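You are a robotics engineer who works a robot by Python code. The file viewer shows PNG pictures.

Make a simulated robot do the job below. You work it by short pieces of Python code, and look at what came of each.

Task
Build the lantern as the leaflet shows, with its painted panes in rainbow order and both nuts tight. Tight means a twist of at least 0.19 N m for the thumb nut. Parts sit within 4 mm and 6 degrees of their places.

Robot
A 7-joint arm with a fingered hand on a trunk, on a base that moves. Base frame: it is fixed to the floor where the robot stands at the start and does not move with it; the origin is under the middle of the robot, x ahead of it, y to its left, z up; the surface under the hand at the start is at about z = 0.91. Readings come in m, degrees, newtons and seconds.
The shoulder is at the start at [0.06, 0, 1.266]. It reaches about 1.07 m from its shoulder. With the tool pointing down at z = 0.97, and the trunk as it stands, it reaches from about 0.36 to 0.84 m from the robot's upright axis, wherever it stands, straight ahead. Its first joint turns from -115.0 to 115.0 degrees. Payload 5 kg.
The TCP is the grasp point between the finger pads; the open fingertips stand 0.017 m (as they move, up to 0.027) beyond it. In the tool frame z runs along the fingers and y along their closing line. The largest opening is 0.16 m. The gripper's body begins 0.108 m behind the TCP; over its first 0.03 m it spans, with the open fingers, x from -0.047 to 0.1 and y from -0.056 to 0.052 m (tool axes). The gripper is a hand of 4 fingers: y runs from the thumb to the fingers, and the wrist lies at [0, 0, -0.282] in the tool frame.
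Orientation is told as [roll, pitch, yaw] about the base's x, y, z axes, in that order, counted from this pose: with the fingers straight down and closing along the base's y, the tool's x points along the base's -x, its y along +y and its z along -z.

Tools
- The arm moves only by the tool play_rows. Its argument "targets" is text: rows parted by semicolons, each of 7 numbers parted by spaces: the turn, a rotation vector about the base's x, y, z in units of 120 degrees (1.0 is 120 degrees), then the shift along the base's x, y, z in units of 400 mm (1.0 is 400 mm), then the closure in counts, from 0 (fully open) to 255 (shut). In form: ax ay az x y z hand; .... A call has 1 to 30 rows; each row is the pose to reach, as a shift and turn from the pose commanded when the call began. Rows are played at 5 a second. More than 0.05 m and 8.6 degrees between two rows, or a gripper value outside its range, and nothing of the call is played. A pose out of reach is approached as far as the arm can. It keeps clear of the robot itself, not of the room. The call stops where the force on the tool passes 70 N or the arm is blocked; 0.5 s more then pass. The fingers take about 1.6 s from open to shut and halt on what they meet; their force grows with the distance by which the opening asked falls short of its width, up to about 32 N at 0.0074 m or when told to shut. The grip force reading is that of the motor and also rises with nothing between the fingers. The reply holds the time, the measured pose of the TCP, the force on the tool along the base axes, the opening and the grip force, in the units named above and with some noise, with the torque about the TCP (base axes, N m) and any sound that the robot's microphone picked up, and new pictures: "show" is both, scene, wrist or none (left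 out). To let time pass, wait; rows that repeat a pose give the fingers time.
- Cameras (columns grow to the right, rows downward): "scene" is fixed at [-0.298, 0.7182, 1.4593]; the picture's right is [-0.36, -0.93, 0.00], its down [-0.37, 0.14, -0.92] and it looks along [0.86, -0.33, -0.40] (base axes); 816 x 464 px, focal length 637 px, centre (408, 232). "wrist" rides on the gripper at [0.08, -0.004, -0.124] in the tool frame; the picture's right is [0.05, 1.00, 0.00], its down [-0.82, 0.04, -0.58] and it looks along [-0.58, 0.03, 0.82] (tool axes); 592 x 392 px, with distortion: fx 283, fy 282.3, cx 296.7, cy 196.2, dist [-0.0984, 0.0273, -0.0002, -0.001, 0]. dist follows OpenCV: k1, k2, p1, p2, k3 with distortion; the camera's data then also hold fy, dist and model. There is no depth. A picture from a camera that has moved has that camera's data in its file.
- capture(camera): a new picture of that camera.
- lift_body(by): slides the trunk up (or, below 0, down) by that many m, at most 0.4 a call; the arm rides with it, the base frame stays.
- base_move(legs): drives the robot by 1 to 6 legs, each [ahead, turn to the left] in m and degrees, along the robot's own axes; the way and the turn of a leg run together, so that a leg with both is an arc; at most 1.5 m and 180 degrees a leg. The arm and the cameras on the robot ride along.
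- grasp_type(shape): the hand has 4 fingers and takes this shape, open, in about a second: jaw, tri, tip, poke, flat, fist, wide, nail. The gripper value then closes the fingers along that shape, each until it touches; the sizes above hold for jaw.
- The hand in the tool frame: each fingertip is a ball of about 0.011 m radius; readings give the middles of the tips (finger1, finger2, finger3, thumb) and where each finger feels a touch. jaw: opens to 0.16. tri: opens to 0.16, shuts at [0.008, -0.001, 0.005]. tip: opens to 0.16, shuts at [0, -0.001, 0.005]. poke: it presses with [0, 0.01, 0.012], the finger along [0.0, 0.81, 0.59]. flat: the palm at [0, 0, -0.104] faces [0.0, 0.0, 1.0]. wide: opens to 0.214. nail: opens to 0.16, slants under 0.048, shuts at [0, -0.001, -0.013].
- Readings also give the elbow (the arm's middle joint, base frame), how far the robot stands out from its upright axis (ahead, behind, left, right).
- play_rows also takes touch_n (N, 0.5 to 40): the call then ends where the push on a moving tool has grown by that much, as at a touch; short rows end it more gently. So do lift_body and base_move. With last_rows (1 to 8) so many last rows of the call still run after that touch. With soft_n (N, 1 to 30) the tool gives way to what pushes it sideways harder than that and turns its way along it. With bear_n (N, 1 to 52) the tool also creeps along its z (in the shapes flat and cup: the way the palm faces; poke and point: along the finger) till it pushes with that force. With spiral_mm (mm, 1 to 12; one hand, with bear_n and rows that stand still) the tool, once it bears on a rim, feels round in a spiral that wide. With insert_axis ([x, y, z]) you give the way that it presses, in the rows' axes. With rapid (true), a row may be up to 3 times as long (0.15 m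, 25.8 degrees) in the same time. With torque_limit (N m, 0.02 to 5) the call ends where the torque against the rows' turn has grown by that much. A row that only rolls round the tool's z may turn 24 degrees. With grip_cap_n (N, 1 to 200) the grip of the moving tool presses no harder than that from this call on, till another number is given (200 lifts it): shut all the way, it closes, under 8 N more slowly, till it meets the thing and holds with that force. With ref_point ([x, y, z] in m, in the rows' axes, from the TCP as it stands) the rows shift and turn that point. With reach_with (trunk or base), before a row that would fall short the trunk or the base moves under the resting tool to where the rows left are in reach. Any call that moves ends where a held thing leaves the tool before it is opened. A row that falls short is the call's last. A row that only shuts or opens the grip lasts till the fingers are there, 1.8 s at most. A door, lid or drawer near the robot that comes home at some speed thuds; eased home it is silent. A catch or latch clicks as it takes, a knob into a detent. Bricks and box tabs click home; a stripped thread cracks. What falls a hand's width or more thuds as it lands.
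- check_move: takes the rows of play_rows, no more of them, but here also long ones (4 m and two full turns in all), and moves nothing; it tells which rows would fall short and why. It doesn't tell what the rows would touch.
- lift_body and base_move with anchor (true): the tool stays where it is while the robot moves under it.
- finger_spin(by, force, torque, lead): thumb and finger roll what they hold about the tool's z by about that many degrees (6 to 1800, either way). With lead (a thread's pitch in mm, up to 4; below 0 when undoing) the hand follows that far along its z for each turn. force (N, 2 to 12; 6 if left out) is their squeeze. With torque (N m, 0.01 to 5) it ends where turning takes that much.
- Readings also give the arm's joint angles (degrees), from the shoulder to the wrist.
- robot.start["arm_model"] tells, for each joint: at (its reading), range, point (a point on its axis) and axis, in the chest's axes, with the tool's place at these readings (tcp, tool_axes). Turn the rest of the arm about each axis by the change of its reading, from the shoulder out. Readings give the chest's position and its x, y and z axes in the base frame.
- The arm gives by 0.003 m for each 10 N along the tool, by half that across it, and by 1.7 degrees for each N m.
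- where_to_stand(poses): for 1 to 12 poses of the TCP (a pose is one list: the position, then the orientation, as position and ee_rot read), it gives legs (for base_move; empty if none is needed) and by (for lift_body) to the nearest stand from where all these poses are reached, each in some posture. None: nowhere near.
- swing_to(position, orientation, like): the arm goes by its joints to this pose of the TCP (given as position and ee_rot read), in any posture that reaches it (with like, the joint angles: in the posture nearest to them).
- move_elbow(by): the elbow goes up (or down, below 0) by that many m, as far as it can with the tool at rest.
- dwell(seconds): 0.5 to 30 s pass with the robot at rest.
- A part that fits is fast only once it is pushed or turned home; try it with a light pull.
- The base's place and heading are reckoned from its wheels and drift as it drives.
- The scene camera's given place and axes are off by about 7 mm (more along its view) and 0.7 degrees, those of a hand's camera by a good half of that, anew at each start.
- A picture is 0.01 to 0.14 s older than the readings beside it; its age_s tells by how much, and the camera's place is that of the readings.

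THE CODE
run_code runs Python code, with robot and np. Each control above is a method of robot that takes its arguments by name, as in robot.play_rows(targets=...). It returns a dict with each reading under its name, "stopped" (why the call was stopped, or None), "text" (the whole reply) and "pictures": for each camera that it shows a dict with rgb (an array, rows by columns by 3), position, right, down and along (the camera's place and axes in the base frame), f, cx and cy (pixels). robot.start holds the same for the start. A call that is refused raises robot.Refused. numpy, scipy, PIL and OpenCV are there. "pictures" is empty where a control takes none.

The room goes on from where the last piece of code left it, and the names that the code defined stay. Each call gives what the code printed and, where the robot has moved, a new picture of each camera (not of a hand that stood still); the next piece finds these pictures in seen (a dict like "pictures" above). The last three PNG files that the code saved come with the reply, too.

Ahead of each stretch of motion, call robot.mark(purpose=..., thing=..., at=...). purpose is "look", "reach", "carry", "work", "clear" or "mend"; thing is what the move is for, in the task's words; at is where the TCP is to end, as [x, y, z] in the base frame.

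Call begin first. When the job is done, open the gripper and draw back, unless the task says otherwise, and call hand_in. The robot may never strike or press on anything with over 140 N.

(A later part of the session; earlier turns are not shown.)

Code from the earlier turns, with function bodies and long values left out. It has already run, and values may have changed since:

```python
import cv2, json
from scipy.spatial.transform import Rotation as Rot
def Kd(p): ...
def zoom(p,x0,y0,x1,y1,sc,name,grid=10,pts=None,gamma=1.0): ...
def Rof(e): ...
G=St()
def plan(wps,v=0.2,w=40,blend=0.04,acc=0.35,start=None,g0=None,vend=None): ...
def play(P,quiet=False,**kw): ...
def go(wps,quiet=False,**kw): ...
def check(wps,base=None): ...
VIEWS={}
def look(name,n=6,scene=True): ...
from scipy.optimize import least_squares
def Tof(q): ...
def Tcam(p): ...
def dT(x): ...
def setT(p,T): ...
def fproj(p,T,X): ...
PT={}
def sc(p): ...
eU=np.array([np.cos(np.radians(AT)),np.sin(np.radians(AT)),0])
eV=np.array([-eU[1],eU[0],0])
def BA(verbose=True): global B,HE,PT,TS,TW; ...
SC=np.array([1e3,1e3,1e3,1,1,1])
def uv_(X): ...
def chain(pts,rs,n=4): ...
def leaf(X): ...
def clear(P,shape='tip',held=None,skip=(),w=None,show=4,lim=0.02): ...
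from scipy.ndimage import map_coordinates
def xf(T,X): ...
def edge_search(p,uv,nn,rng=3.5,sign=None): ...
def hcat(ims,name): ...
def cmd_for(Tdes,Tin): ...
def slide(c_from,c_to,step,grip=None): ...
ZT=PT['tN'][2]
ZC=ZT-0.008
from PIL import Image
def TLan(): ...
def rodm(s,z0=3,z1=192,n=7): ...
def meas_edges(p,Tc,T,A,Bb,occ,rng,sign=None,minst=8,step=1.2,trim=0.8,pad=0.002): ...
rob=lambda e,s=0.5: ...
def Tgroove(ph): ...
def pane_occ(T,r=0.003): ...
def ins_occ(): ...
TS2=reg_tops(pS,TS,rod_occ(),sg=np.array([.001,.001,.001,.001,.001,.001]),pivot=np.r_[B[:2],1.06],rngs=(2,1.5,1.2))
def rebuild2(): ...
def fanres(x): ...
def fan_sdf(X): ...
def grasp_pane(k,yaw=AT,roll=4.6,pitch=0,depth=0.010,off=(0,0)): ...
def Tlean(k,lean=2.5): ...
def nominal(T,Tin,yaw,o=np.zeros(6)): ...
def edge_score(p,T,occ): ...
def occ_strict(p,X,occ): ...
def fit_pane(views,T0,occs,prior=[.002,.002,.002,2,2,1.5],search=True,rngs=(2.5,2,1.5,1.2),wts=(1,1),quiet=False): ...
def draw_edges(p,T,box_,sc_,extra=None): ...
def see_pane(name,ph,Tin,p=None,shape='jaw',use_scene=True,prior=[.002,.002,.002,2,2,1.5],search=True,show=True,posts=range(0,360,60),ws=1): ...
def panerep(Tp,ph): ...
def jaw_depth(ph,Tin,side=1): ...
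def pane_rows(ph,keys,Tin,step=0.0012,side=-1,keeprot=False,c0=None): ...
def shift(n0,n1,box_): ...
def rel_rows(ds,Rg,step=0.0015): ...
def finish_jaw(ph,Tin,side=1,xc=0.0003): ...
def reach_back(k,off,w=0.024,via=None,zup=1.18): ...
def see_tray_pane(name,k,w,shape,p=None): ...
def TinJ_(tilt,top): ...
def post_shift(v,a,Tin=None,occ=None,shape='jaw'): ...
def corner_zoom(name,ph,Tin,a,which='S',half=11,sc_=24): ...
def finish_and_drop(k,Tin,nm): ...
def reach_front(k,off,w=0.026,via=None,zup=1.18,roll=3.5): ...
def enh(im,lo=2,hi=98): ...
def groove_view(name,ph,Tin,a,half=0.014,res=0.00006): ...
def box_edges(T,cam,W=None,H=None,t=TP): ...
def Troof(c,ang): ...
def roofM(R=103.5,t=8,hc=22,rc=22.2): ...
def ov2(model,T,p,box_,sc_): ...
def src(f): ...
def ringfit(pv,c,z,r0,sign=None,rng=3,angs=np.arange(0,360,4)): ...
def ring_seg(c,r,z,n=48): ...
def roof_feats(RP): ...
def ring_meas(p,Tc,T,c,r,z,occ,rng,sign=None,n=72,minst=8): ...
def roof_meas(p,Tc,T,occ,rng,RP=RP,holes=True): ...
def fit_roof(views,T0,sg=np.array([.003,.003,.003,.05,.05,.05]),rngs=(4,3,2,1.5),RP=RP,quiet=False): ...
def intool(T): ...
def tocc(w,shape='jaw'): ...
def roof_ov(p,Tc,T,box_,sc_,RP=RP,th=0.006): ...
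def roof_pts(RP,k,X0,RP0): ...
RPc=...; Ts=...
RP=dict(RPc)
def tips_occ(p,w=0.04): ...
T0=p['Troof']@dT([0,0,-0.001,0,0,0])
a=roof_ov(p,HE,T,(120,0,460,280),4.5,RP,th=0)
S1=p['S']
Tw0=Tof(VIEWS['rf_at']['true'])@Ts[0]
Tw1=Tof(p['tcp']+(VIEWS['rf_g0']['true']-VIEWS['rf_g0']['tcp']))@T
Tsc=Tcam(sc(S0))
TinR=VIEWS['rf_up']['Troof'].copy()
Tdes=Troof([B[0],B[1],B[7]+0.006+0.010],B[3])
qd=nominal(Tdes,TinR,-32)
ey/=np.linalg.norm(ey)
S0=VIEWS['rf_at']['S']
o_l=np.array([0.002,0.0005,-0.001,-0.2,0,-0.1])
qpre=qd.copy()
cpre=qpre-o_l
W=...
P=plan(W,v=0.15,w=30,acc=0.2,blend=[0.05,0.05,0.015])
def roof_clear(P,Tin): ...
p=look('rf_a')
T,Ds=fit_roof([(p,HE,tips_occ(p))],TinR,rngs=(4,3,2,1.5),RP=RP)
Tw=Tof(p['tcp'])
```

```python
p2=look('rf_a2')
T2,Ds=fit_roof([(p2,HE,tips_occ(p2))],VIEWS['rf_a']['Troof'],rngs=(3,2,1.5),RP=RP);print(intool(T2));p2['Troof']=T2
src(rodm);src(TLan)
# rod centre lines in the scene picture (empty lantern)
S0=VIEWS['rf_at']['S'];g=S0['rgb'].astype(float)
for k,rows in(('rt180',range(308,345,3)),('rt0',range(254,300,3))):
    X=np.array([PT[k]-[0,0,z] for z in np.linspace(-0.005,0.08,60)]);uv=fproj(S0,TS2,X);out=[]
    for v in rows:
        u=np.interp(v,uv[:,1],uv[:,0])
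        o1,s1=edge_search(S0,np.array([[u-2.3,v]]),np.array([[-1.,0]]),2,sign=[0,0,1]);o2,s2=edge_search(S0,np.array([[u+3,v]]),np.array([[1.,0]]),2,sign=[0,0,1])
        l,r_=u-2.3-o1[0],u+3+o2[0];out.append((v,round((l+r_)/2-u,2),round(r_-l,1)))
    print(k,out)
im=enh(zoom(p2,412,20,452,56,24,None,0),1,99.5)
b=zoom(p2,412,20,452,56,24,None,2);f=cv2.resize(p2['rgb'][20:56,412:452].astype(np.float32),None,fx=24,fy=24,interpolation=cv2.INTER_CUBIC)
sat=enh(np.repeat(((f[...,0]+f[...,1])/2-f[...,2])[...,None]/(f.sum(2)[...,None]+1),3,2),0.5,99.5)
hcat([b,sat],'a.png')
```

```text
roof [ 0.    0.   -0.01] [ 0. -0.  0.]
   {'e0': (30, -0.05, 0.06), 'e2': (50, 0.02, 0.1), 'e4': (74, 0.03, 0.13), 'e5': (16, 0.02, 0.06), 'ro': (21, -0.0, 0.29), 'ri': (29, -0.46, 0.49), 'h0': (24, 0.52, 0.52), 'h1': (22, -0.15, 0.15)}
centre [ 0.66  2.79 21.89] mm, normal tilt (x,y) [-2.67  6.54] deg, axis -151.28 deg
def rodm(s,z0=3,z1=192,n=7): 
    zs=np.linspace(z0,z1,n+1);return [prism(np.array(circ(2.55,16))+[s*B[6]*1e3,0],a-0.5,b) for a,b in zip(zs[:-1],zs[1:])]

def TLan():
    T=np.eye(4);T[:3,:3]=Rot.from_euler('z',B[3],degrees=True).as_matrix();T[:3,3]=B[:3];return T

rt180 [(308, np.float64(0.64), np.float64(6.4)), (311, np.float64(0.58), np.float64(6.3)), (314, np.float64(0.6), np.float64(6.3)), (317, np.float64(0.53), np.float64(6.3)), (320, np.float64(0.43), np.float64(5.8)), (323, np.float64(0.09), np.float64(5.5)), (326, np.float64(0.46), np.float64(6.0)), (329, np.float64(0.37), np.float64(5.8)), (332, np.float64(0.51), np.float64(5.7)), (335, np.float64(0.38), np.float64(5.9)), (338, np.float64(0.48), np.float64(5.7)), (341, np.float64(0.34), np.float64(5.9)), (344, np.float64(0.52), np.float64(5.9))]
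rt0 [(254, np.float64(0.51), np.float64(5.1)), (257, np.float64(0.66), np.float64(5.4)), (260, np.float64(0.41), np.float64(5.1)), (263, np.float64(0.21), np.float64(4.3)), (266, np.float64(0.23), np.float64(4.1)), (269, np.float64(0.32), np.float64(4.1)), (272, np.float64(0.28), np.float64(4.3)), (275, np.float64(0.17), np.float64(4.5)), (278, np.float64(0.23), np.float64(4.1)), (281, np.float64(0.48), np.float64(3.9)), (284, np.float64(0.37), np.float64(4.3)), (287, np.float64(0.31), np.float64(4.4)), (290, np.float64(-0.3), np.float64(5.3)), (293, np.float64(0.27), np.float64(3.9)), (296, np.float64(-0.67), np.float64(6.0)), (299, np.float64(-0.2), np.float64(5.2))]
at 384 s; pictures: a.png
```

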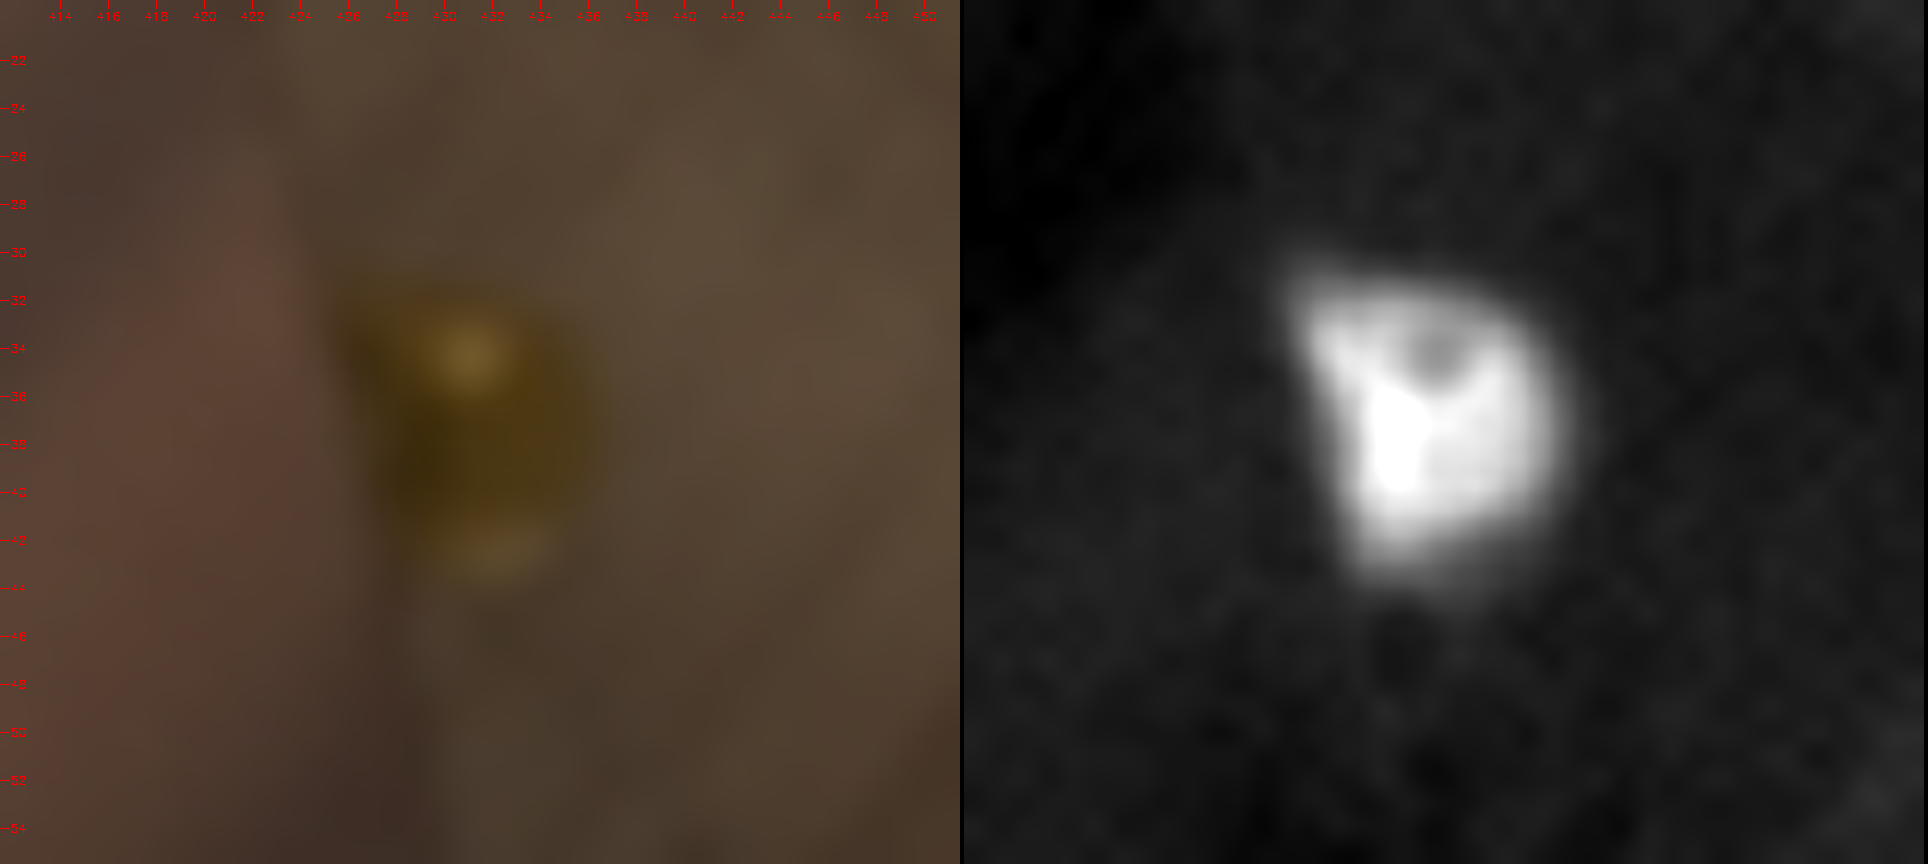

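```python
TS3=TS2.copy();TS3[:3,:3]=TS2[:3,:3]@Rot.from_rotvec([0,-0.52/637/1.08,0]).as_matrix()
print(fproj(S0,TS3,np.array([PT['rt180'],PT['rt0']]))-fproj(S0,TS2,np.array([PT['rt180'],PT['rt0']])))
def scene_roof_meas(S,Tc,T,occ,rng,th):
    a=np.radians(np.arange(0,361,60));H=np.c_[RP['R']*np.cos(a),RP['R']*np.sin(a),0*a];D={}
    cam=xf(np.linalg.inv(T),Tc[:3,3][None])[0]
    for i in range(6):
        Hs=H[i]+(H[i+1]-H[i])*np.linspace(0.04,0.96,7)[:,None];mid=(H[i]+H[i+1])/2
        front=(cam-mid)[:2]@mid[:2]/np.linalg.norm(mid[:2])/np.linalg.norm((cam-mid)[:2])
        if front<-0.0: L_=[('t',0)]
        elif front>0.35: L_=[('t',0),('b',-th)]
        else: L_=[('b',-th)]
        for n,z in L_:
            m=meas_edges(S,Tc,T,Hs[:-1]+[0,0,z],Hs[1:]+[0,0,z],occ,rng,step=2,pad=0.003,minst=10)
            if m is not None: D[n+str(i)]=m
    return D
def joint(p,Tin0,tip=None,th=0.0045,TS=None,o0=np.zeros(6),rngs=(2,1.5,1.2),sp=0.002,extra=None):
    TS=TS3 if TS is None else TS
    q0=p['tcp']+o0;x=np.zeros(13);sg=np.r_[[sp]*3,0.12,0.12,0.12,[0.003]*3,[0.05]*3,0.001]
    occw=tips_occ(p)
    for rng in rngs:
        Tt=Tof(q0+x[:6]);Ti=Tin0@dT(x[6:12]);th0=th+x[12]
        Dw=roof_meas(p,HE,Ti,occw,rng,RP)
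        occs=np.vstack([np.c_[xf(Tt,occw[:,:3]),occw[:,3]+0.003],np.c_[xf(Tt@Ti,np.array([[0,0,0.01],[0,0,0.02]])),[0.024,0.024]]])
        Dsn=scene_roof_meas(p['S'],TS,Tt@Ti,occs,rng,th0)
        def res(x,det=False):
            Tt=Tof(q0+x[:6]);Ti=Tin0@dT(x[6:12]);out=[x/sg];dd=[]
            for k,m in Dw.items():
                e=((fproj(p,HE,xf(Ti,m[0]))-m[1])*m[2]).sum(1);out.append(rob(e)*m[3]/0.7)
            for k,m in Dsn.items():
                X=m[0].copy()
                if k[0]=='b': X[:,2]=-(th+x[12])
                e=((fproj(p['S'],TS,xf(Tt@Ti,X))-m[1])*m[2]).sum(1);out.append(rob(e)*m[3]/1.0);dd.append((k,len(e),round(float(np.median(e)),2)))
            if tip is not None:
                e=fproj(p,Tt@HE,PT['rt180']-[0,0,0.0015])[0]-tip;out.append(e/0.2);dd.append(('tip',e.round(2).tolist()))
            if extra is not None: out.append(extra(Tt,Ti))
            return dd if det else np.concatenate(out)
        s=least_squares(res,x,x_scale=sg);x=s.x
    Tt=Tof(q0+x[:6]);Ti=Tin0@dT(x[6:12]);Tw=Tt@Ti
    print('true-tcp',((o0+x[:6])*SC).round(2),'th',round((th+x[12])*1e3,2),res(x,True));print(' in hand',intool(Ti));print(' world',intool(Tw))
    for s_,k in((1,'rt0'),(-1,'rt180')): print('  hole-tip',k,((xf(Tw,np.array([[s_*B[6],0,-(th+x[12])]]))[0]-PT[k])*1e3).round(2))
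    p['true']=q0+x[:6];p['Troof']=Ti
    return Tt,Ti
p2=VIEWS['rf_a2']
Tt,Ti=joint(p2,p2['Troof'],None,o0=np.array([0,0,0.001,0,0,0]))
Tt,Ti=joint(p2,p2['Troof'],np.array([431.2,37.8]),o0=np.array([0,0,0.001,0,0,0]))
Image.fromarray(roof_ov(p2['S'],TS3,Tt@Ti,(150,220,360,330),7,RP,th=0.0045)).save('b.png')
```

```text
[[ 0.55312824 -0.0214505 ]
 [ 0.49580587 -0.00235717]]
true-tcp [1.2  0.   0.53 0.08 0.03 0.  ] th 4.93 [('t1', 13, 0.04), ('t2', 11, -0.14), ('t3', 39, -0.12), ('b3', 39, 0.07), ('t4', 32, 0.06), ('b4', 26, -0.06), ('t5', 12, -0.51)]
 in hand centre [ 0.61  2.73 21.88] mm, normal tilt (x,y) [-2.67  6.38] deg, axis -151.28 deg
 world centre [ 359.13  640.09 1154.26] mm, normal tilt (x,y) [ 2.18 -1.05] deg, axis -61.84 deg
  hole-tip rt0 [-17.35 -23.18   8.01]
  hole-tip rt180 [-19.02 -24.17  14.07]
true-tcp [ 0.95 -0.02  0.66  0.07  0.02  0.01] th 4.93 [('t1', 13, 0.05), ('t2', 11, -0.12), ('t3', 39, -0.12), ('b3', 39, 0.08), ('t4', 32, 0.06), ('b4', 26, -0.06), ('t5', 12, -0.57), ('tip', [-0.01, -0.0])]
 in hand centre [ 0.61  2.73 21.88] mm, normal tilt (x,y) [-2.67  6.38] deg, axis -151.28 deg
 world centre [ 358.88  640.07 1154.39] mm, normal tilt (x,y) [ 2.19 -1.03] deg, axis -61.84 deg
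  hole-tip rt0 [-17.6  -23.2    8.16]
  hole-tip rt180 [-19.28 -24.2   14.19]
at 384 s; pictures: b.png
```

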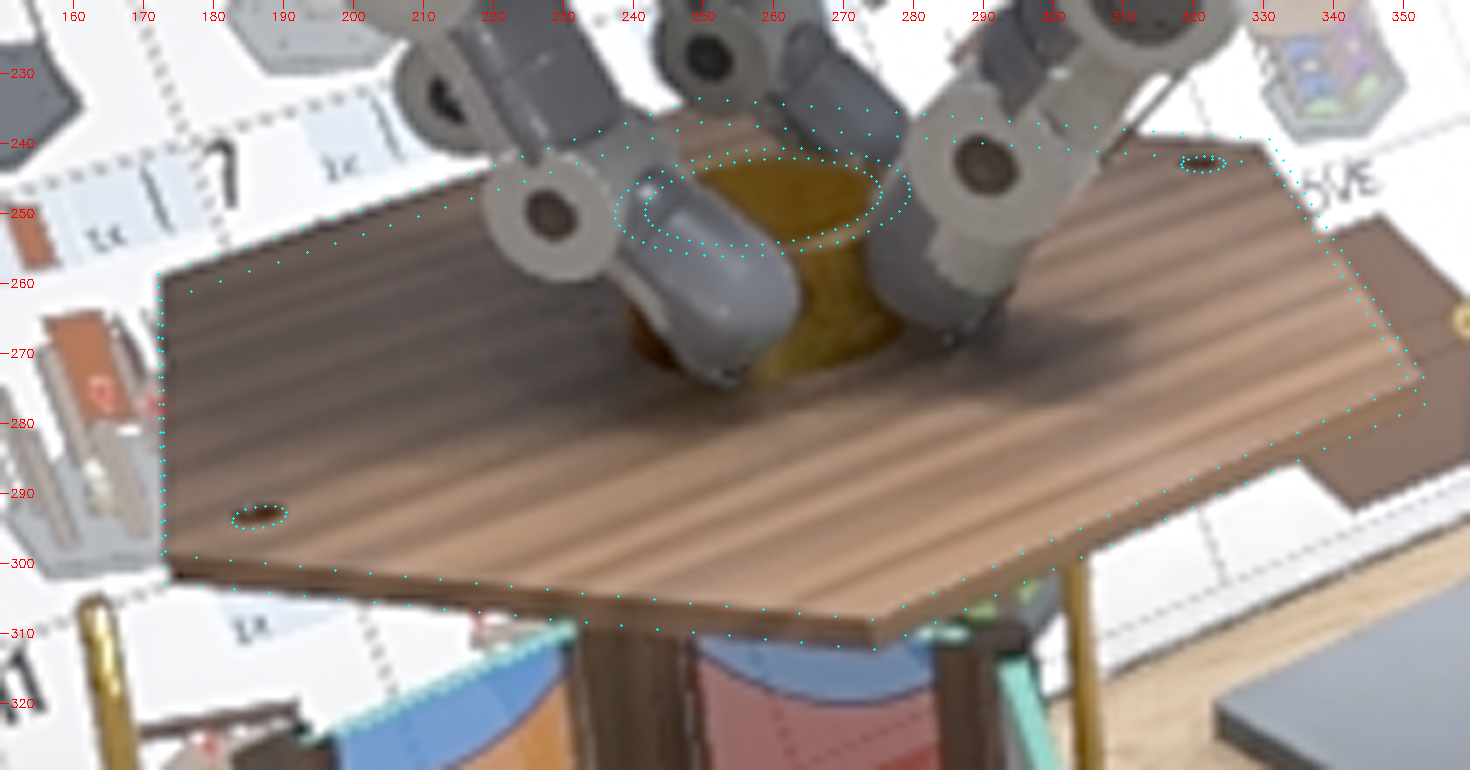

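```python
G.true=p2['true'];G.o=G.true-G.cmd;TinR=Ti.copy();TH=0.005
c=cmd_for(Troof([B[0],B[1],B[7]+TH+0.005],B[3]),TinR);print(((c-G.cmd)*SC).round(2))
r=go([np.r_[c,255]],v=0.06,acc=0.1,w=10,touch_n=2.5)
p=look('rf_b')
T,Ds=fit_roof([(p,HE,tips_occ(p))],TinR,rngs=(4,3,2,1.5),RP=RP,quiet=True)
Tt,Ti=joint(p,T,None,th=TH,o0=np.array([0.001,0,0.0007,0,0,0]))
a=zoom(p,375,10,425,55,16,None,5,pts=fproj(p,Tt@HE,PT['rt180']-[0,0,0.0015]),gamma=0.8)
hcat([a,roof_ov(p['S'],TS3,Tt@Ti,(145,280,195,325),16,RP,th=TH)],'a.png')
```

```text
[17.38 24.21 -6.12  0.34 -2.4  -0.66]
time 385.7 | position [0.3741, 0.6594, 1.1706] | ee_rot [6.4, -3.0, -34.0] | force [0.6, 0.2, -1.9] | torque [0.0, 0.02, 0.0] | grip_width 0.0181 | finger_force 24.3 | stop None
    fingertips: [[0.0303, -0.0036, 0.0025], [0.0002, 0.0322, 0.0069], [-0.0301, -0.0001, 0.0046], [-0.0001, -0.0262, 0.0024]]
    touch: [[0.0206, -0.002, 0.0022], [0.001, 0.0237, 0.0064], [-0.0205, 0.0097, 0.0042], [-0.0014, -0.0168, 0.004]]
    joint angles: [11.9, 36.2, 58.2, 93.9, -60.9, 76.7, 15.1]
    joints allow a turn about the tool's z of: [170.0, -190.0]
    meas-cmd [ 0.82  0.53  0.24 -0.12 -0.13 -0.16]
true-tcp [ 2.59  0.67 -0.7   0.04  0.03  0.01] th 4.93 [('t0', 2, -0.09), ('t1', 12, -0.04), ('t2', 12, -0.11), ('t3', 36, -0.09), ('b3', 36, -0.0), ('t4', 33, 0.06), ('b4', 33, -0.04), ('t5', 12, -0.51)]
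 in hand centre [ 0.59  2.54 21.76] mm, normal tilt (x,y) [-2.77  6.19] deg, axis -151.40 deg
 world centre [ 379.89  663.9  1148.55] mm, normal tilt (x,y) [-0.29 -0.07] deg, axis -62.45 deg
  hole-tip rt0 [2.8  0.06 5.44]
  hole-tip rt180 [2.76 0.04 5.22]
at 386 s; pictures: scene, wrist, a.png
```

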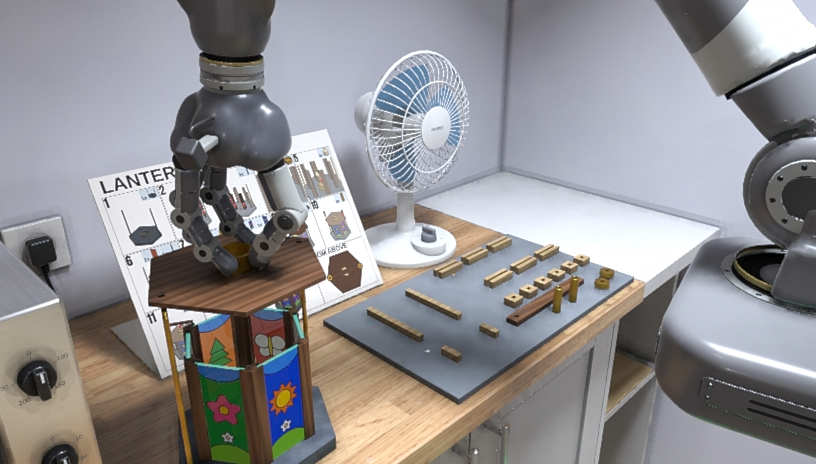

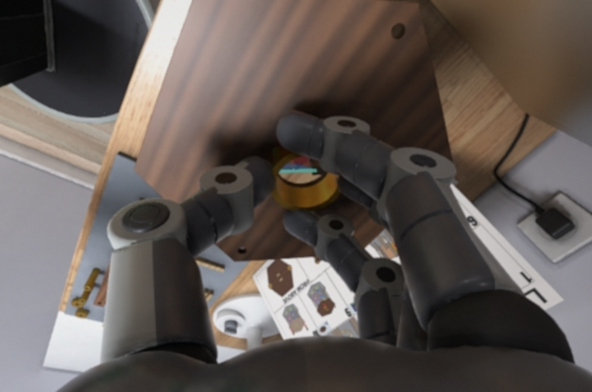

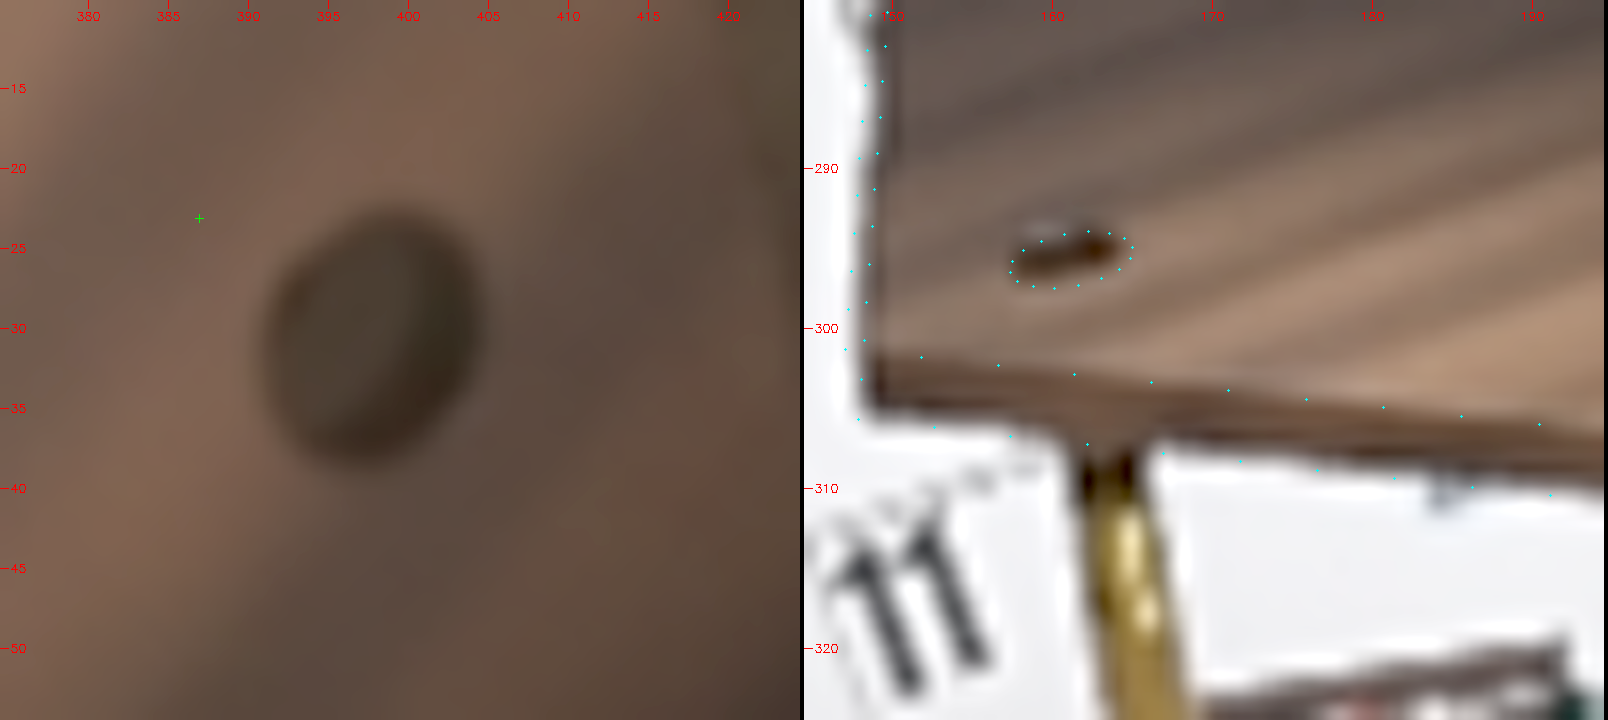

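```python
pa,pb=VIEWS['rf_a2'],VIEWS['rf_b']
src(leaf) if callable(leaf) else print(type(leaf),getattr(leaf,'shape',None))
Ta=Tof(pa['true'])@HE;Tb=Tof(pb['true'])@HE
def up(p,s=2.5,g=0.7): return np.ascontiguousarray((255*(cv2.resize(np.clip(p['rgb'],0,255).astype(np.uint8),None,fx=s,fy=s,interpolation=cv2.INTER_CUBIC)/255.)**g).astype(np.uint8))
Image.fromarray(up(pa)).save('a.png');Image.fromarray(up(pb)).save('b.png')
```

```text
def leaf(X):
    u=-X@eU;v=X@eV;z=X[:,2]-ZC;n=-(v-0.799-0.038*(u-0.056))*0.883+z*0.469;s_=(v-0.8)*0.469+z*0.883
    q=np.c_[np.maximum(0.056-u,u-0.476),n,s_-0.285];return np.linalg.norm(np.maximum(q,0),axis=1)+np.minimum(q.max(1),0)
at 386 s; pictures: a.png, b.png
```

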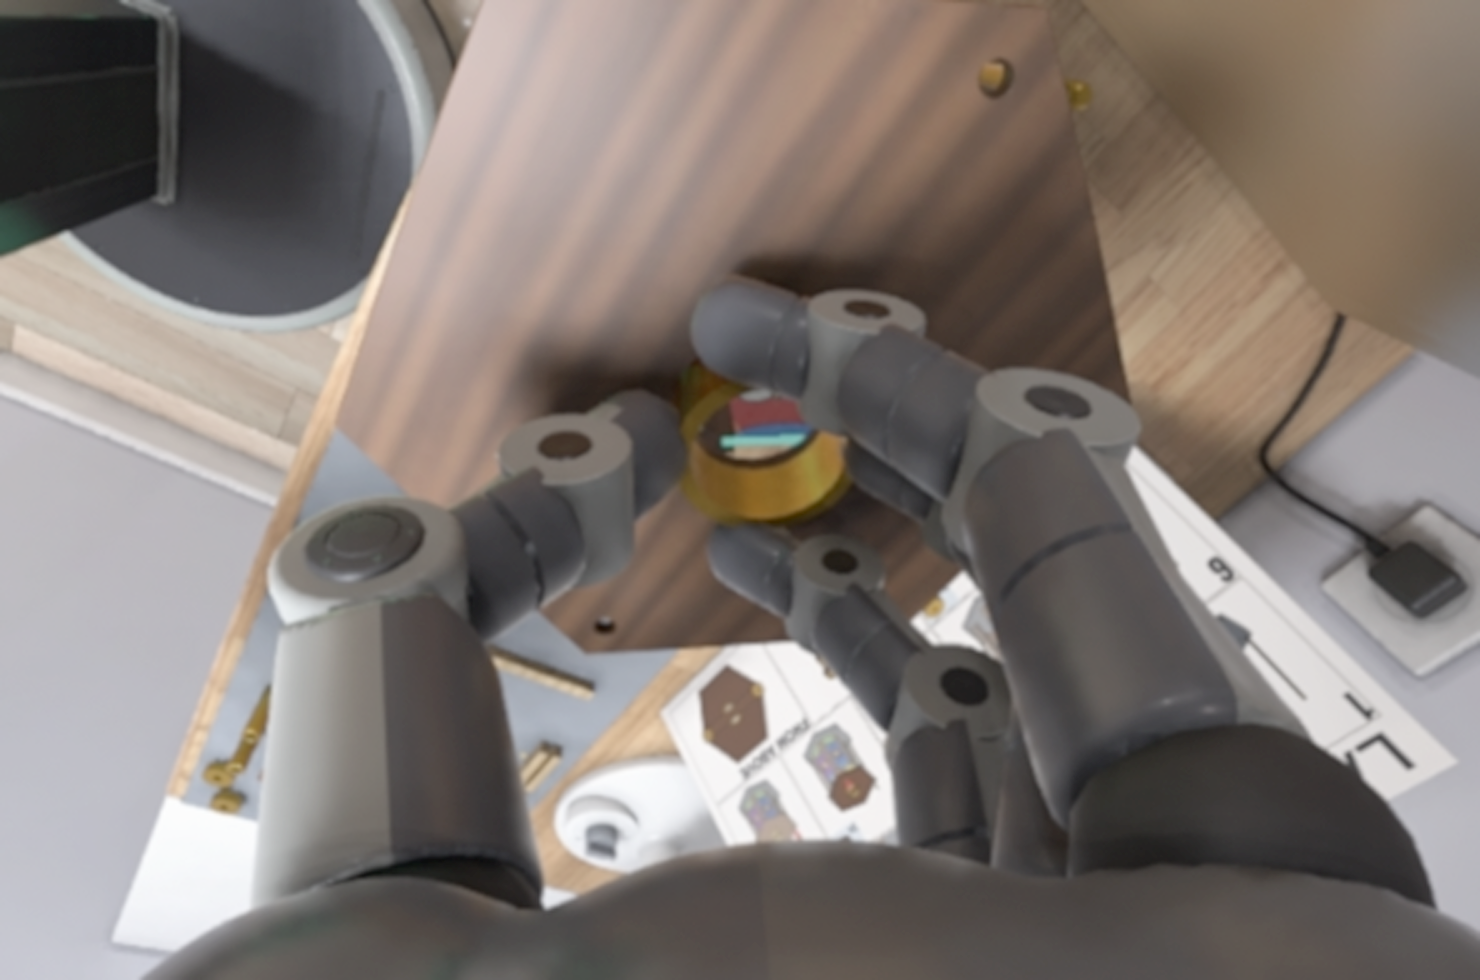

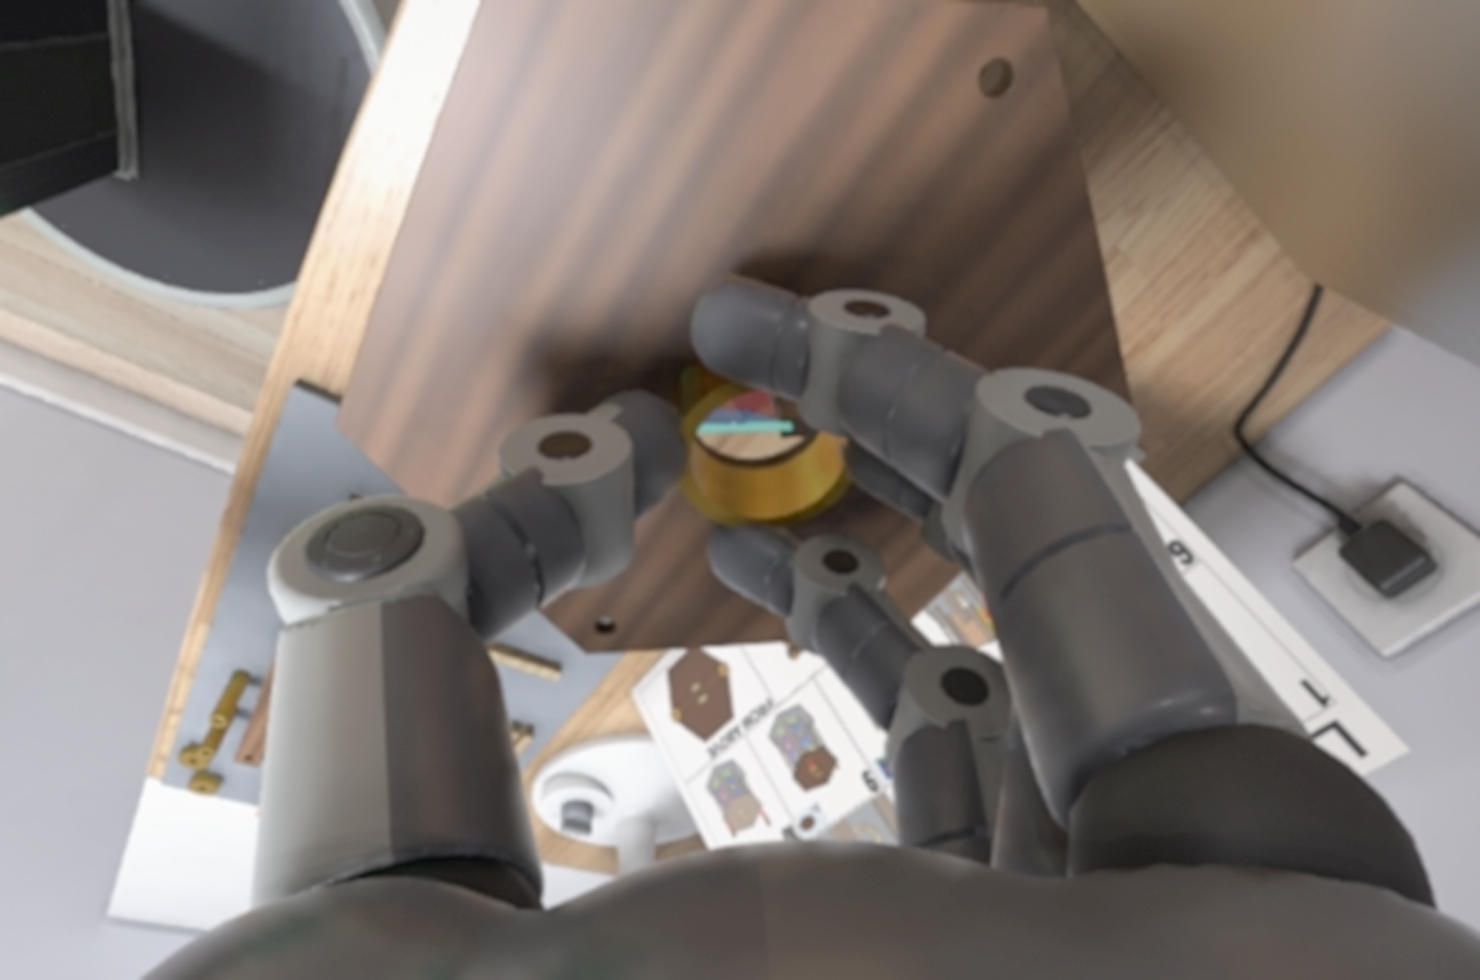

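```python
from scipy.ndimage import gaussian_filter
def rays(p,T,uv):
    K,d=Kd(p);x=cv2.undistortPointsIter(np.asarray(uv,float).reshape(-1,1,2),K,d,None,None,(3,50,1e-9))[:,0]
    return np.c_[x,np.ones(len(x))]@T[:3,:3].T
def onplane(p,T,uv,pl):
    r=rays(p,T,uv);n,d=pl;t=(d-T[:3,3]@n)/(r@n);return T[:3,3]+r*t[:,None]
nl=-(eV+0.038*eU)*0.883+np.array([0,0,0.469]);dl=-(0.799-0.038*0.056)*0.883+ZC*0.469
PLN={'counter':((np.array([0,0,1.]),ZC),0.004),'tray':((np.array([0,0,1.]),ZT+0.008),0.01),'leaf':((nl,dl),0.015),'floor':((np.array([0,0,1.]),0.0),0.3),'wall':((eV,0.97),0.2),'top':((np.array([0,0,1.]),B[2]+0.1305),0.003),'fan':((np.array([0,0,1.]),0.95),0.05)}
def lg(p): return np.log(p['rgb'].astype(float).mean(2)+15)
def track(pa,Ta,pb,Tb,pts,hw=6):
    ga,gb=gaussian_filter(lg(pa),0.6),gaussian_filter(lg(pb),0.6);out=[]
    yy,xx=np.mgrid[-hw:hw+1,-hw:hw+1];Dm=np.c_[np.ones(xx.size),xx.ravel(),yy.ravel()]
    for u,v,k in pts:
        ua=np.c_[u+xx.ravel(),v+yy.ravel()];ub=fproj(pb,Tb,onplane(pa,Ta,ua,PLN[k][0]))
        if ub.min()<3 or ub[:,0].max()>588 or ub[:,1].max()>388: continue
        A=map_coordinates(ga,[ua[:,1],ua[:,0]],order=1);A=A-Dm@np.linalg.lstsq(Dm,A,rcond=None)[0]
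        def f(d):
            b=map_coordinates(gb,[ub[:,1]+d[1],ub[:,0]+d[0]],order=3,prefilter=False);b=b-Dm@np.linalg.lstsq(Dm,b,rcond=None)[0]
            return b/np.linalg.norm(b)-A/np.linalg.norm(A)
        c=min([(np.sum(f((i,j))**2)+0.002*(i*i+j*j),i,j) for i in range(-3,4) for j in range(-3,4)])
        s=least_squares(lambda d:np.r_[f(d),(d-c[1:])*0.01],np.array(c[1:],float),diff_step=None)
        e=np.sum(s.fun**2)
        if e>0.25: continue
        Hh=s.jac.T@s.jac/(e/15+0.0005);C=np.linalg.inv(Hh)+0.08**2*np.eye(2)
        out.append(((u,v),ub[len(ub)//2]+s.x,np.linalg.cholesky(np.linalg.inv(C)).T,k,e))
    return out
def inpoly(poly,k,step=8):
    poly=np.array(poly,np.float32);x0,y0=poly.min(0);x1,y1=poly.max(0)
    return [(u,v,k) for u in np.arange(x0,x1,step) for v in np.arange(y0,y1,step) if cv2.pointPolygonTest(poly,(float(u),float(v)),False)>=0]
pts=inpoly([(460,62),(470,56),(520,125),(497,172),(476,176),(470,140)],'counter',7)+inpoly([(274,290),(292,274),(320,276),(345,292),(346,328),(298,328)],'leaf',7)+[(488,228,'leaf'),(545,285,'leaf'),(556,302,'leaf'),(572,304,'leaf')]
pts+=[(88,308,'tray'),(90,320,'tray'),(232,275,'tray'),(72,320,'counter'),(50,374,'counter'),(240,335,'fan'),(230,325,'fan')]+inpoly([(28,125),(105,155),(100,185),(28,150)],'floor',12)+[(565,230,'wall'),(570,210,'wall'),(535,232,'wall'),(568,262,'wall'),(508,185,'counter'),(533,132,'counter')]
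def relpose(pa,qa,pb,qb0,pts,sg=np.array([.002,.002,.002,.15,.15,.15]),extra=None):
    Ta=Tof(qa)@HE;x=np.zeros(6)
    M=track(pa,Ta,pb,Tof(qb0)@HE,pts);kinds=sorted(set(m[3] for m in M));print({k:sum(m[3]==k for m in M) for k in kinds})
    Xa=np.array([onplane(pa,Ta,[m[0]],PLN[m[3]][0])[0] for m in M]);ki=np.array([kinds.index(m[3]) for m in M]);sk=np.array([PLN[k][1] for k in kinds])
    n=len(M)
    def res(y):
        sc_=1+y[6:6+len(kinds)][ki]*sk[ki]+y[6+len(kinds):]*sk[ki]*0.5
        uv=fproj(pb,Tof(qb0+y[:6])@HE,Ta[:3,3]+(Xa-Ta[:3,3])*sc_[:,None])
        e=np.concatenate([m[2]@(a-m[1]) for m,a in zip(M,uv)])
        return np.r_[y[:6]/sg,y[6:],np.sign(e)*np.sqrt(4*np.log1p((e/2)**2)),[] if extra is None else extra(qb0+y[:6])]
    s=least_squares(res,np.zeros(6+len(kinds)+n),x_scale=np.r_[sg,np.ones(len(kinds)+n)])
    sd=np.sqrt(np.diag(np.linalg.inv(s.jac.T@s.jac)))[:6]
    print('d',(s.x[:6]*SC).round(2),'sd',(sd*SC).round(2),'kinds',dict(zip(kinds,s.x[6:6+len(kinds)].round(1))),'rms',np.sqrt(np.mean(s.fun[6+len(kinds)+n:]**2)).round(2))
    return qb0+s.x[:6]
qb=relpose(pa,pa['true'],pb,pb['true'],pts)
def report(q,Ti):
    Tw=Tof(q)@Ti;print(' world',intool(Tw))
    for s_,k in((1,'rt0'),(-1,'rt180')): print('  hole-tip',k,((xf(Tw,np.array([[s_*B[6],0,-TH]]))[0]-PT[k])*1e3).round(2))
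report(qb,pb['Troof']);print(((qb-pb['tcp'])*SC).round(2))
```

```text
{'counter': 81, 'fan': 2, 'floor': 18, 'leaf': 62, 'tray': 3, 'wall': 4}
d [-1.58 -0.68  0.81  0.04  0.1  -0.05] sd [0.13 0.18 0.13 0.01 0.02 0.01] kinds {'counter': np.float64(0.2), 'fan': np.float64(0.2), 'floor': np.float64(0.0), 'leaf': np.float64(0.2), 'tray': np.float64(-0.9), 'wall': np.float64(1.0)} rms 0.61
 world centre [ 378.29  663.25 1149.36] mm, normal tilt (x,y) [-0.23 -0.16] deg, axis -62.50 deg
  hole-tip rt0 [ 1.14 -0.61  6.01]
  hole-tip rt180 [ 1.22 -0.57  6.13]
[ 1.01 -0.01  0.11  0.07  0.13 -0.03]
at 386 s; pictures: none, as the robot has not moved
```

```python
def scene_extra(p,q,Ti,TS=None,th=0.00493,wt=1.0):
    TS=TS3 if TS is None else TS
    Tt=Tof(q);occw=tips_occ(p)
    occs=np.vstack([np.c_[xf(Tt,occw[:,:3]),occw[:,3]+0.003],np.c_[xf(Tt@Ti,np.array([[0,0,0.01],[0,0,0.02]])),[0.024,0.024]]])
    Dsn=scene_roof_meas(p['S'],TS,Tt@Ti,occs,1.2,th)
    def f(q_,det=False):
        E={k:((fproj(p['S'],TS,xf(Tof(q_)@Ti,m[0]))-m[1])*m[2]).sum(1) for k,m in Dsn.items()}
        if det: return {k:(len(e),round(float(np.median(e)),2)) for k,e in E.items()}
        return np.concatenate([rob(e)*Dsn[k][3]*wt for k,e in E.items()])
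    return f
ex=scene_extra(pb,pb['true'],pb['Troof'],wt=2.0)
print(ex(pb['true'],True));print(ex(qb,True))
qb2=relpose(pa,pa['true'],pb,qb,pts,extra=ex);report(qb2,pb['Troof']);print(ex(qb2,True))
# red pane's top edge through the chimney
Tg=Tgroove(30)[0]
for p_,q_ in((pa,pa['true']),(pb,pb['true']),(pb,qb),(pb,qb2)):
    X=np.array([np.r_[Tg[:2,3],B[2]+0.1305]+np.array([np.cos(np.radians(B[3]+120)),np.sin(np.radians(B[3]+120)),0])*s for s in np.linspace(-0.027,0.027,28)])
    uv=fproj(p_,Tof(q_)@HE,X);k=(uv[:,0]>292)&(uv[:,0]<312);gm=p_['rgb'][...,1].astype(float)-p_['rgb'][...,0];o=[]
    for u,v in uv[k]:
        vv=np.arange(-5,5.1,0.25)+v;w=np.clip(map_coordinates(gm,[vv,np.full(len(vv),u)],order=1),0,None);w=np.clip(w-0.5*w.max(),0,None);o.append((w*vv).sum()/w.sum()-v)
    print(np.round(np.median(o),2))
```

```text
{'t0': (2, -0.09), 't1': (12, -0.04), 't2': (12, -0.11), 't3': (36, -0.09), 'b3': (36, -0.0), 't4': (33, 0.06), 'b4': (33, -0.04), 't5': (12, -0.51)}
{'t0': (2, -0.2), 't1': (12, -0.04), 't2': (12, 0.38), 't3': (36, 0.19), 'b3': (36, 0.28), 't4': (33, -0.14), 'b4': (33, -0.31), 't5': (12, -1.32)}
{'counter': 81, 'fan': 2, 'floor': 18, 'leaf': 62, 'tray': 3, 'wall': 4}
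d [ 0.12  0.45 -0.12 -0.02 -0.01 -0.02] sd [0.09 0.09 0.06 0.01 0.01 0.01] kinds {'counter': np.float64(1.7), 'fan': np.float64(0.3), 'floor': np.float64(-0.0), 'leaf': np.float64(0.8), 'tray': np.float64(-0.6), 'wall': np.float64(1.0)} rms 0.56
 world centre [ 378.41  663.69 1149.25] mm, normal tilt (x,y) [-0.23 -0.14] deg, axis -62.52 deg
  hole-tip rt0 [ 1.23 -0.19  5.93]
  hole-tip rt180 [ 1.37 -0.12  5.97]
{'t0': (2, -0.09), 't1': (12, -0.05), 't2': (12, -0.05), 't3': (36, -0.01), 'b3': (36, 0.08), 't4': (33, -0.06), 'b4': (33, -0.22), 't5': (12, -0.91)}
0.38
1.21
0.64
0.48
at 386 s; pictures: none, as the robot has not moved
```

```python
pb['true']=qb2
c=G.cmd+np.array([-0.0011,0.0001,-0.004,0,0,0])
r=play(slide(G.cmd,c,0.0015,255),touch_n=2.5)
p=look('rf_c')
T,Ds=fit_roof([(p,HE,tips_occ(p))],pb['Troof'],rngs=(3,2,1.5),RP=RP,quiet=True);print(intool(T));p['Troof']=T
ptsb=inpoly([(448,62),(462,52),(512,112),(488,165),(462,170),(452,110)],'counter',7)+inpoly([(262,280),(280,268),(316,268),(345,295),(346,328),(290,330)],'leaf',7)+[(472,220,'leaf'),(527,276,'leaf'),(535,297,'leaf'),(555,298,'leaf')]+inpoly([(135,60),(165,10),(178,10),(140,130),(122,135)],'counter',7)
ptsb+=[(78,302,'tray'),(82,312,'tray'),(220,268,'tray'),(119,154,'tray'),(62,312,'counter'),(46,365,'counter'),(230,326,'fan'),(220,318,'fan')]+inpoly([(10,115),(92,145),(88,175),(10,145)],'floor',12)+[(555,222,'wall'),(560,200,'wall'),(524,226,'wall'),(555,255,'wall'),(498,175,'counter'),(526,120,'counter')]
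q0=p['tcp']+(qb2-pb['tcp'])
qc=relpose(pb,qb2,p,q0,ptsb);report(qc,T)
ex=scene_extra(p,qc,T,wt=2.0);qc=relpose(pb,qb2,p,qc,ptsb,extra=ex);report(qc,T);print(ex(qc,True));p['true']=qc
a=zoom(p,375,10,425,55,16,None,5,pts=fproj(p,Tof(qc)@HE,PT['rt180']-[0,0,0.0015]),gamma=0.6)
hcat([a,roof_ov(p['S'],TS3,Tof(qc)@T,(145,280,195,325),16,RP,th=TH)],'a.png')
```

```text
time 386.7 | position [0.3729, 0.658, 1.1663] | ee_rot [6.4, -3.0, -34.0] | force [0.2, -0.5, -1.5] | torque [-0.04, 0.01, 0.02] | grip_width 0.0181 | finger_force 24.4 | stop None
    fingertips: [[0.0303, -0.0036, 0.0025], [0.0002, 0.0322, 0.0069], [-0.0301, -0.0001, 0.0046], [-0.0001, -0.0262, 0.0024]]
    touch: [[0.0209, -0.0023, 0.0017], [0.0013, 0.0237, 0.0071], [-0.0216, 0.0096, 0.0042], [-0.001, -0.0171, 0.0048]]
    joint angles: [11.8, 36.3, 58.1, 94.4, -60.9, 76.1, 15.6]
    joints allow a turn about the tool's z of: [170.0, -190.0]
    meas-cmd [ 0.72 -0.97 -0.06 -0.12 -0.13 -0.16]
centre [ 0.65  2.57 21.79] mm, normal tilt (x,y) [-2.73  6.31] deg, axis -151.39 deg
{'counter': 140, 'fan': 2, 'floor': 18, 'leaf': 81, 'tray': 4, 'wall': 4}
d [ 0.02  0.81  0.44 -0.02 -0.    0.  ] sd [0.05 0.05 0.04 0.01 0.01 0.  ] kinds {'counter': np.float64(-0.2), 'fan': np.float64(-0.1), 'floor': np.float64(0.0), 'leaf': np.float64(0.5), 'tray': np.float64(0.1), 'wall': np.float64(1.0)} rms 0.61
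 world centre [ 377.21  663.16 1145.35] mm, normal tilt (x,y) [-0.19 -0.01] deg, axis -62.54 deg
  hole-tip rt0 [-0.   -0.75  2.18]
  hole-tip rt180 [ 0.2  -0.64  1.93]
{'counter': 140, 'fan': 2, 'floor': 18, 'leaf': 81, 'tray': 4, 'wall': 4}
d [ 0.18  0.01  0.16 -0.02  0.03 -0.  ] sd [0.04 0.04 0.03 0.01 0.01 0.  ] kinds {'counter': np.float64(-1.1), 'fan': np.float64(0.1), 'floor': np.float64(0.1), 'leaf': np.float64(0.7), 'tray': np.float64(-0.1), 'wall': np.float64(1.0)} rms 0.6
 world centre [ 377.38  663.16 1145.51] mm, normal tilt (x,y) [-0.15 -0.01] deg, axis -62.54 deg
  hole-tip rt0 [ 0.16 -0.74  2.31]
  hole-tip rt180 [ 0.36 -0.64  2.12]
{'t0': (2, 0.42), 't1': (12, 0.22), 't2': (12, -0.06), 't3': (36, -0.31), 'b3': (36, -0.2), 't4': (33, -0.06), 'b4': (33, -0.15), 't5': (12, -0.66)}
at 387 s; pictures: scene, wrist, a.png
```

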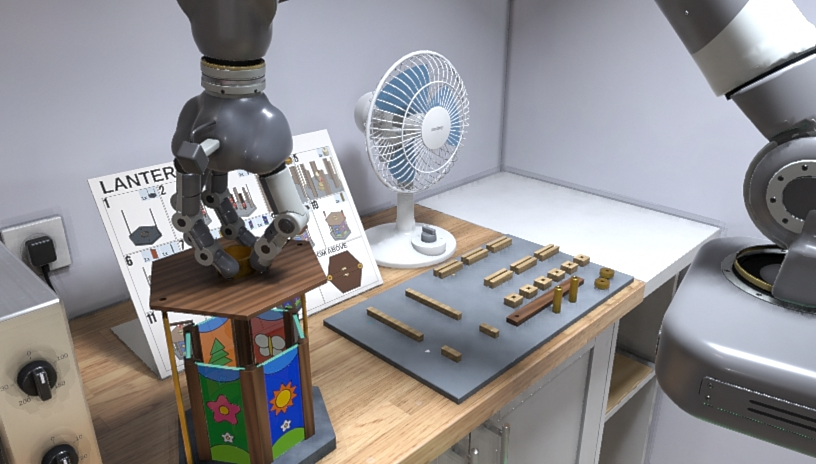

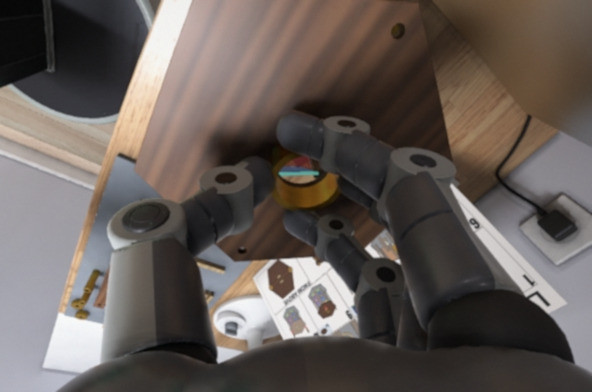

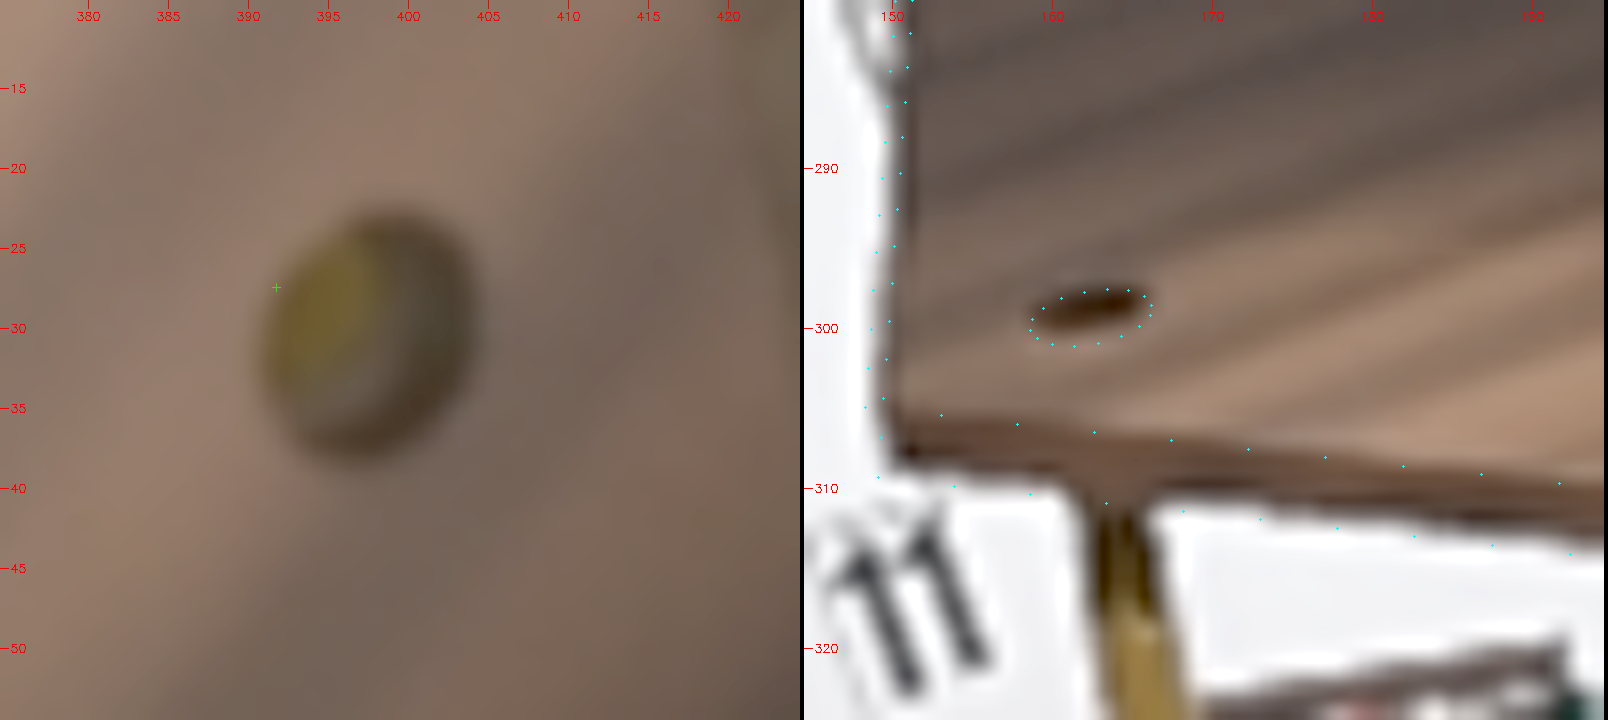

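```python
c1=G.cmd+np.array([-0.0002,0.0005,-0.001,0,0,0]);c2=c1+np.array([0,0,-0.013,0,0,0])
r=play(slide(G.cmd,c1,0.0015,255)+slide(c1,c2,0.002,255),touch_n=2)
pc=VIEWS['rf_c'];p=look('rf_d')
T,Ds=fit_roof([(p,HE,tips_occ(p))],pc['Troof'],rngs=(4,3,2,1.5),RP=RP,quiet=True);print(intool(T));p['Troof']=T
qdd=p['tcp']+(pc['true']-pc['tcp']);report(qdd,T)
hcat([zoom(p,375,10,425,55,12,None,5,gamma=0.6),zoom(p,220,230,270,275,12,None,5,gamma=0.6)],'a.png')
zoom(p['S'],130,220,350,340,7,'b.png',10,gamma=0.7)
```

```text
time 388.6 | position [0.3729, 0.6603, 1.1527] | ee_rot [6.4, -3.0, -34.0] | force [0.0, -0.2, -1.1] | torque [-0.03, 0.0, -0.01] | grip_width 0.0181 | finger_force 23.9 | stop None
    fingertips: [[0.0303, -0.0036, 0.0025], [0.0002, 0.0322, 0.0069], [-0.0305, 0.002, 0.0048], [-0.0001, -0.0262, 0.0024]]
    touch: [[0.0208, -0.0016, 0.0019], [0.0004, 0.0241, 0.0075], [-0.0209, 0.011, 0.0045], [-0.0009, -0.0173, 0.0031]]
    joint angles: [11.9, 37.9, 58.5, 95.1, -62.5, 75.1, 17.4]
    joints allow a turn about the tool's z of: [170.0, -190.0]
    meas-cmd [ 0.92  0.83  0.34 -0.12 -0.13 -0.16]
centre [ 0.65  2.6  21.84] mm, normal tilt (x,y) [-2.76  6.3 ] deg, axis -151.56 deg
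 world centre [ 377.4   665.49 1131.87] mm, normal tilt (x,y) [-0.13 -0.03] deg, axis -62.37 deg
  hole-tip rt0 [  0.42   1.71 -11.37]
  hole-tip rt180 [  0.14   1.56 -11.48]
at 389 s; pictures: scene, wrist, a.png, b.png
```

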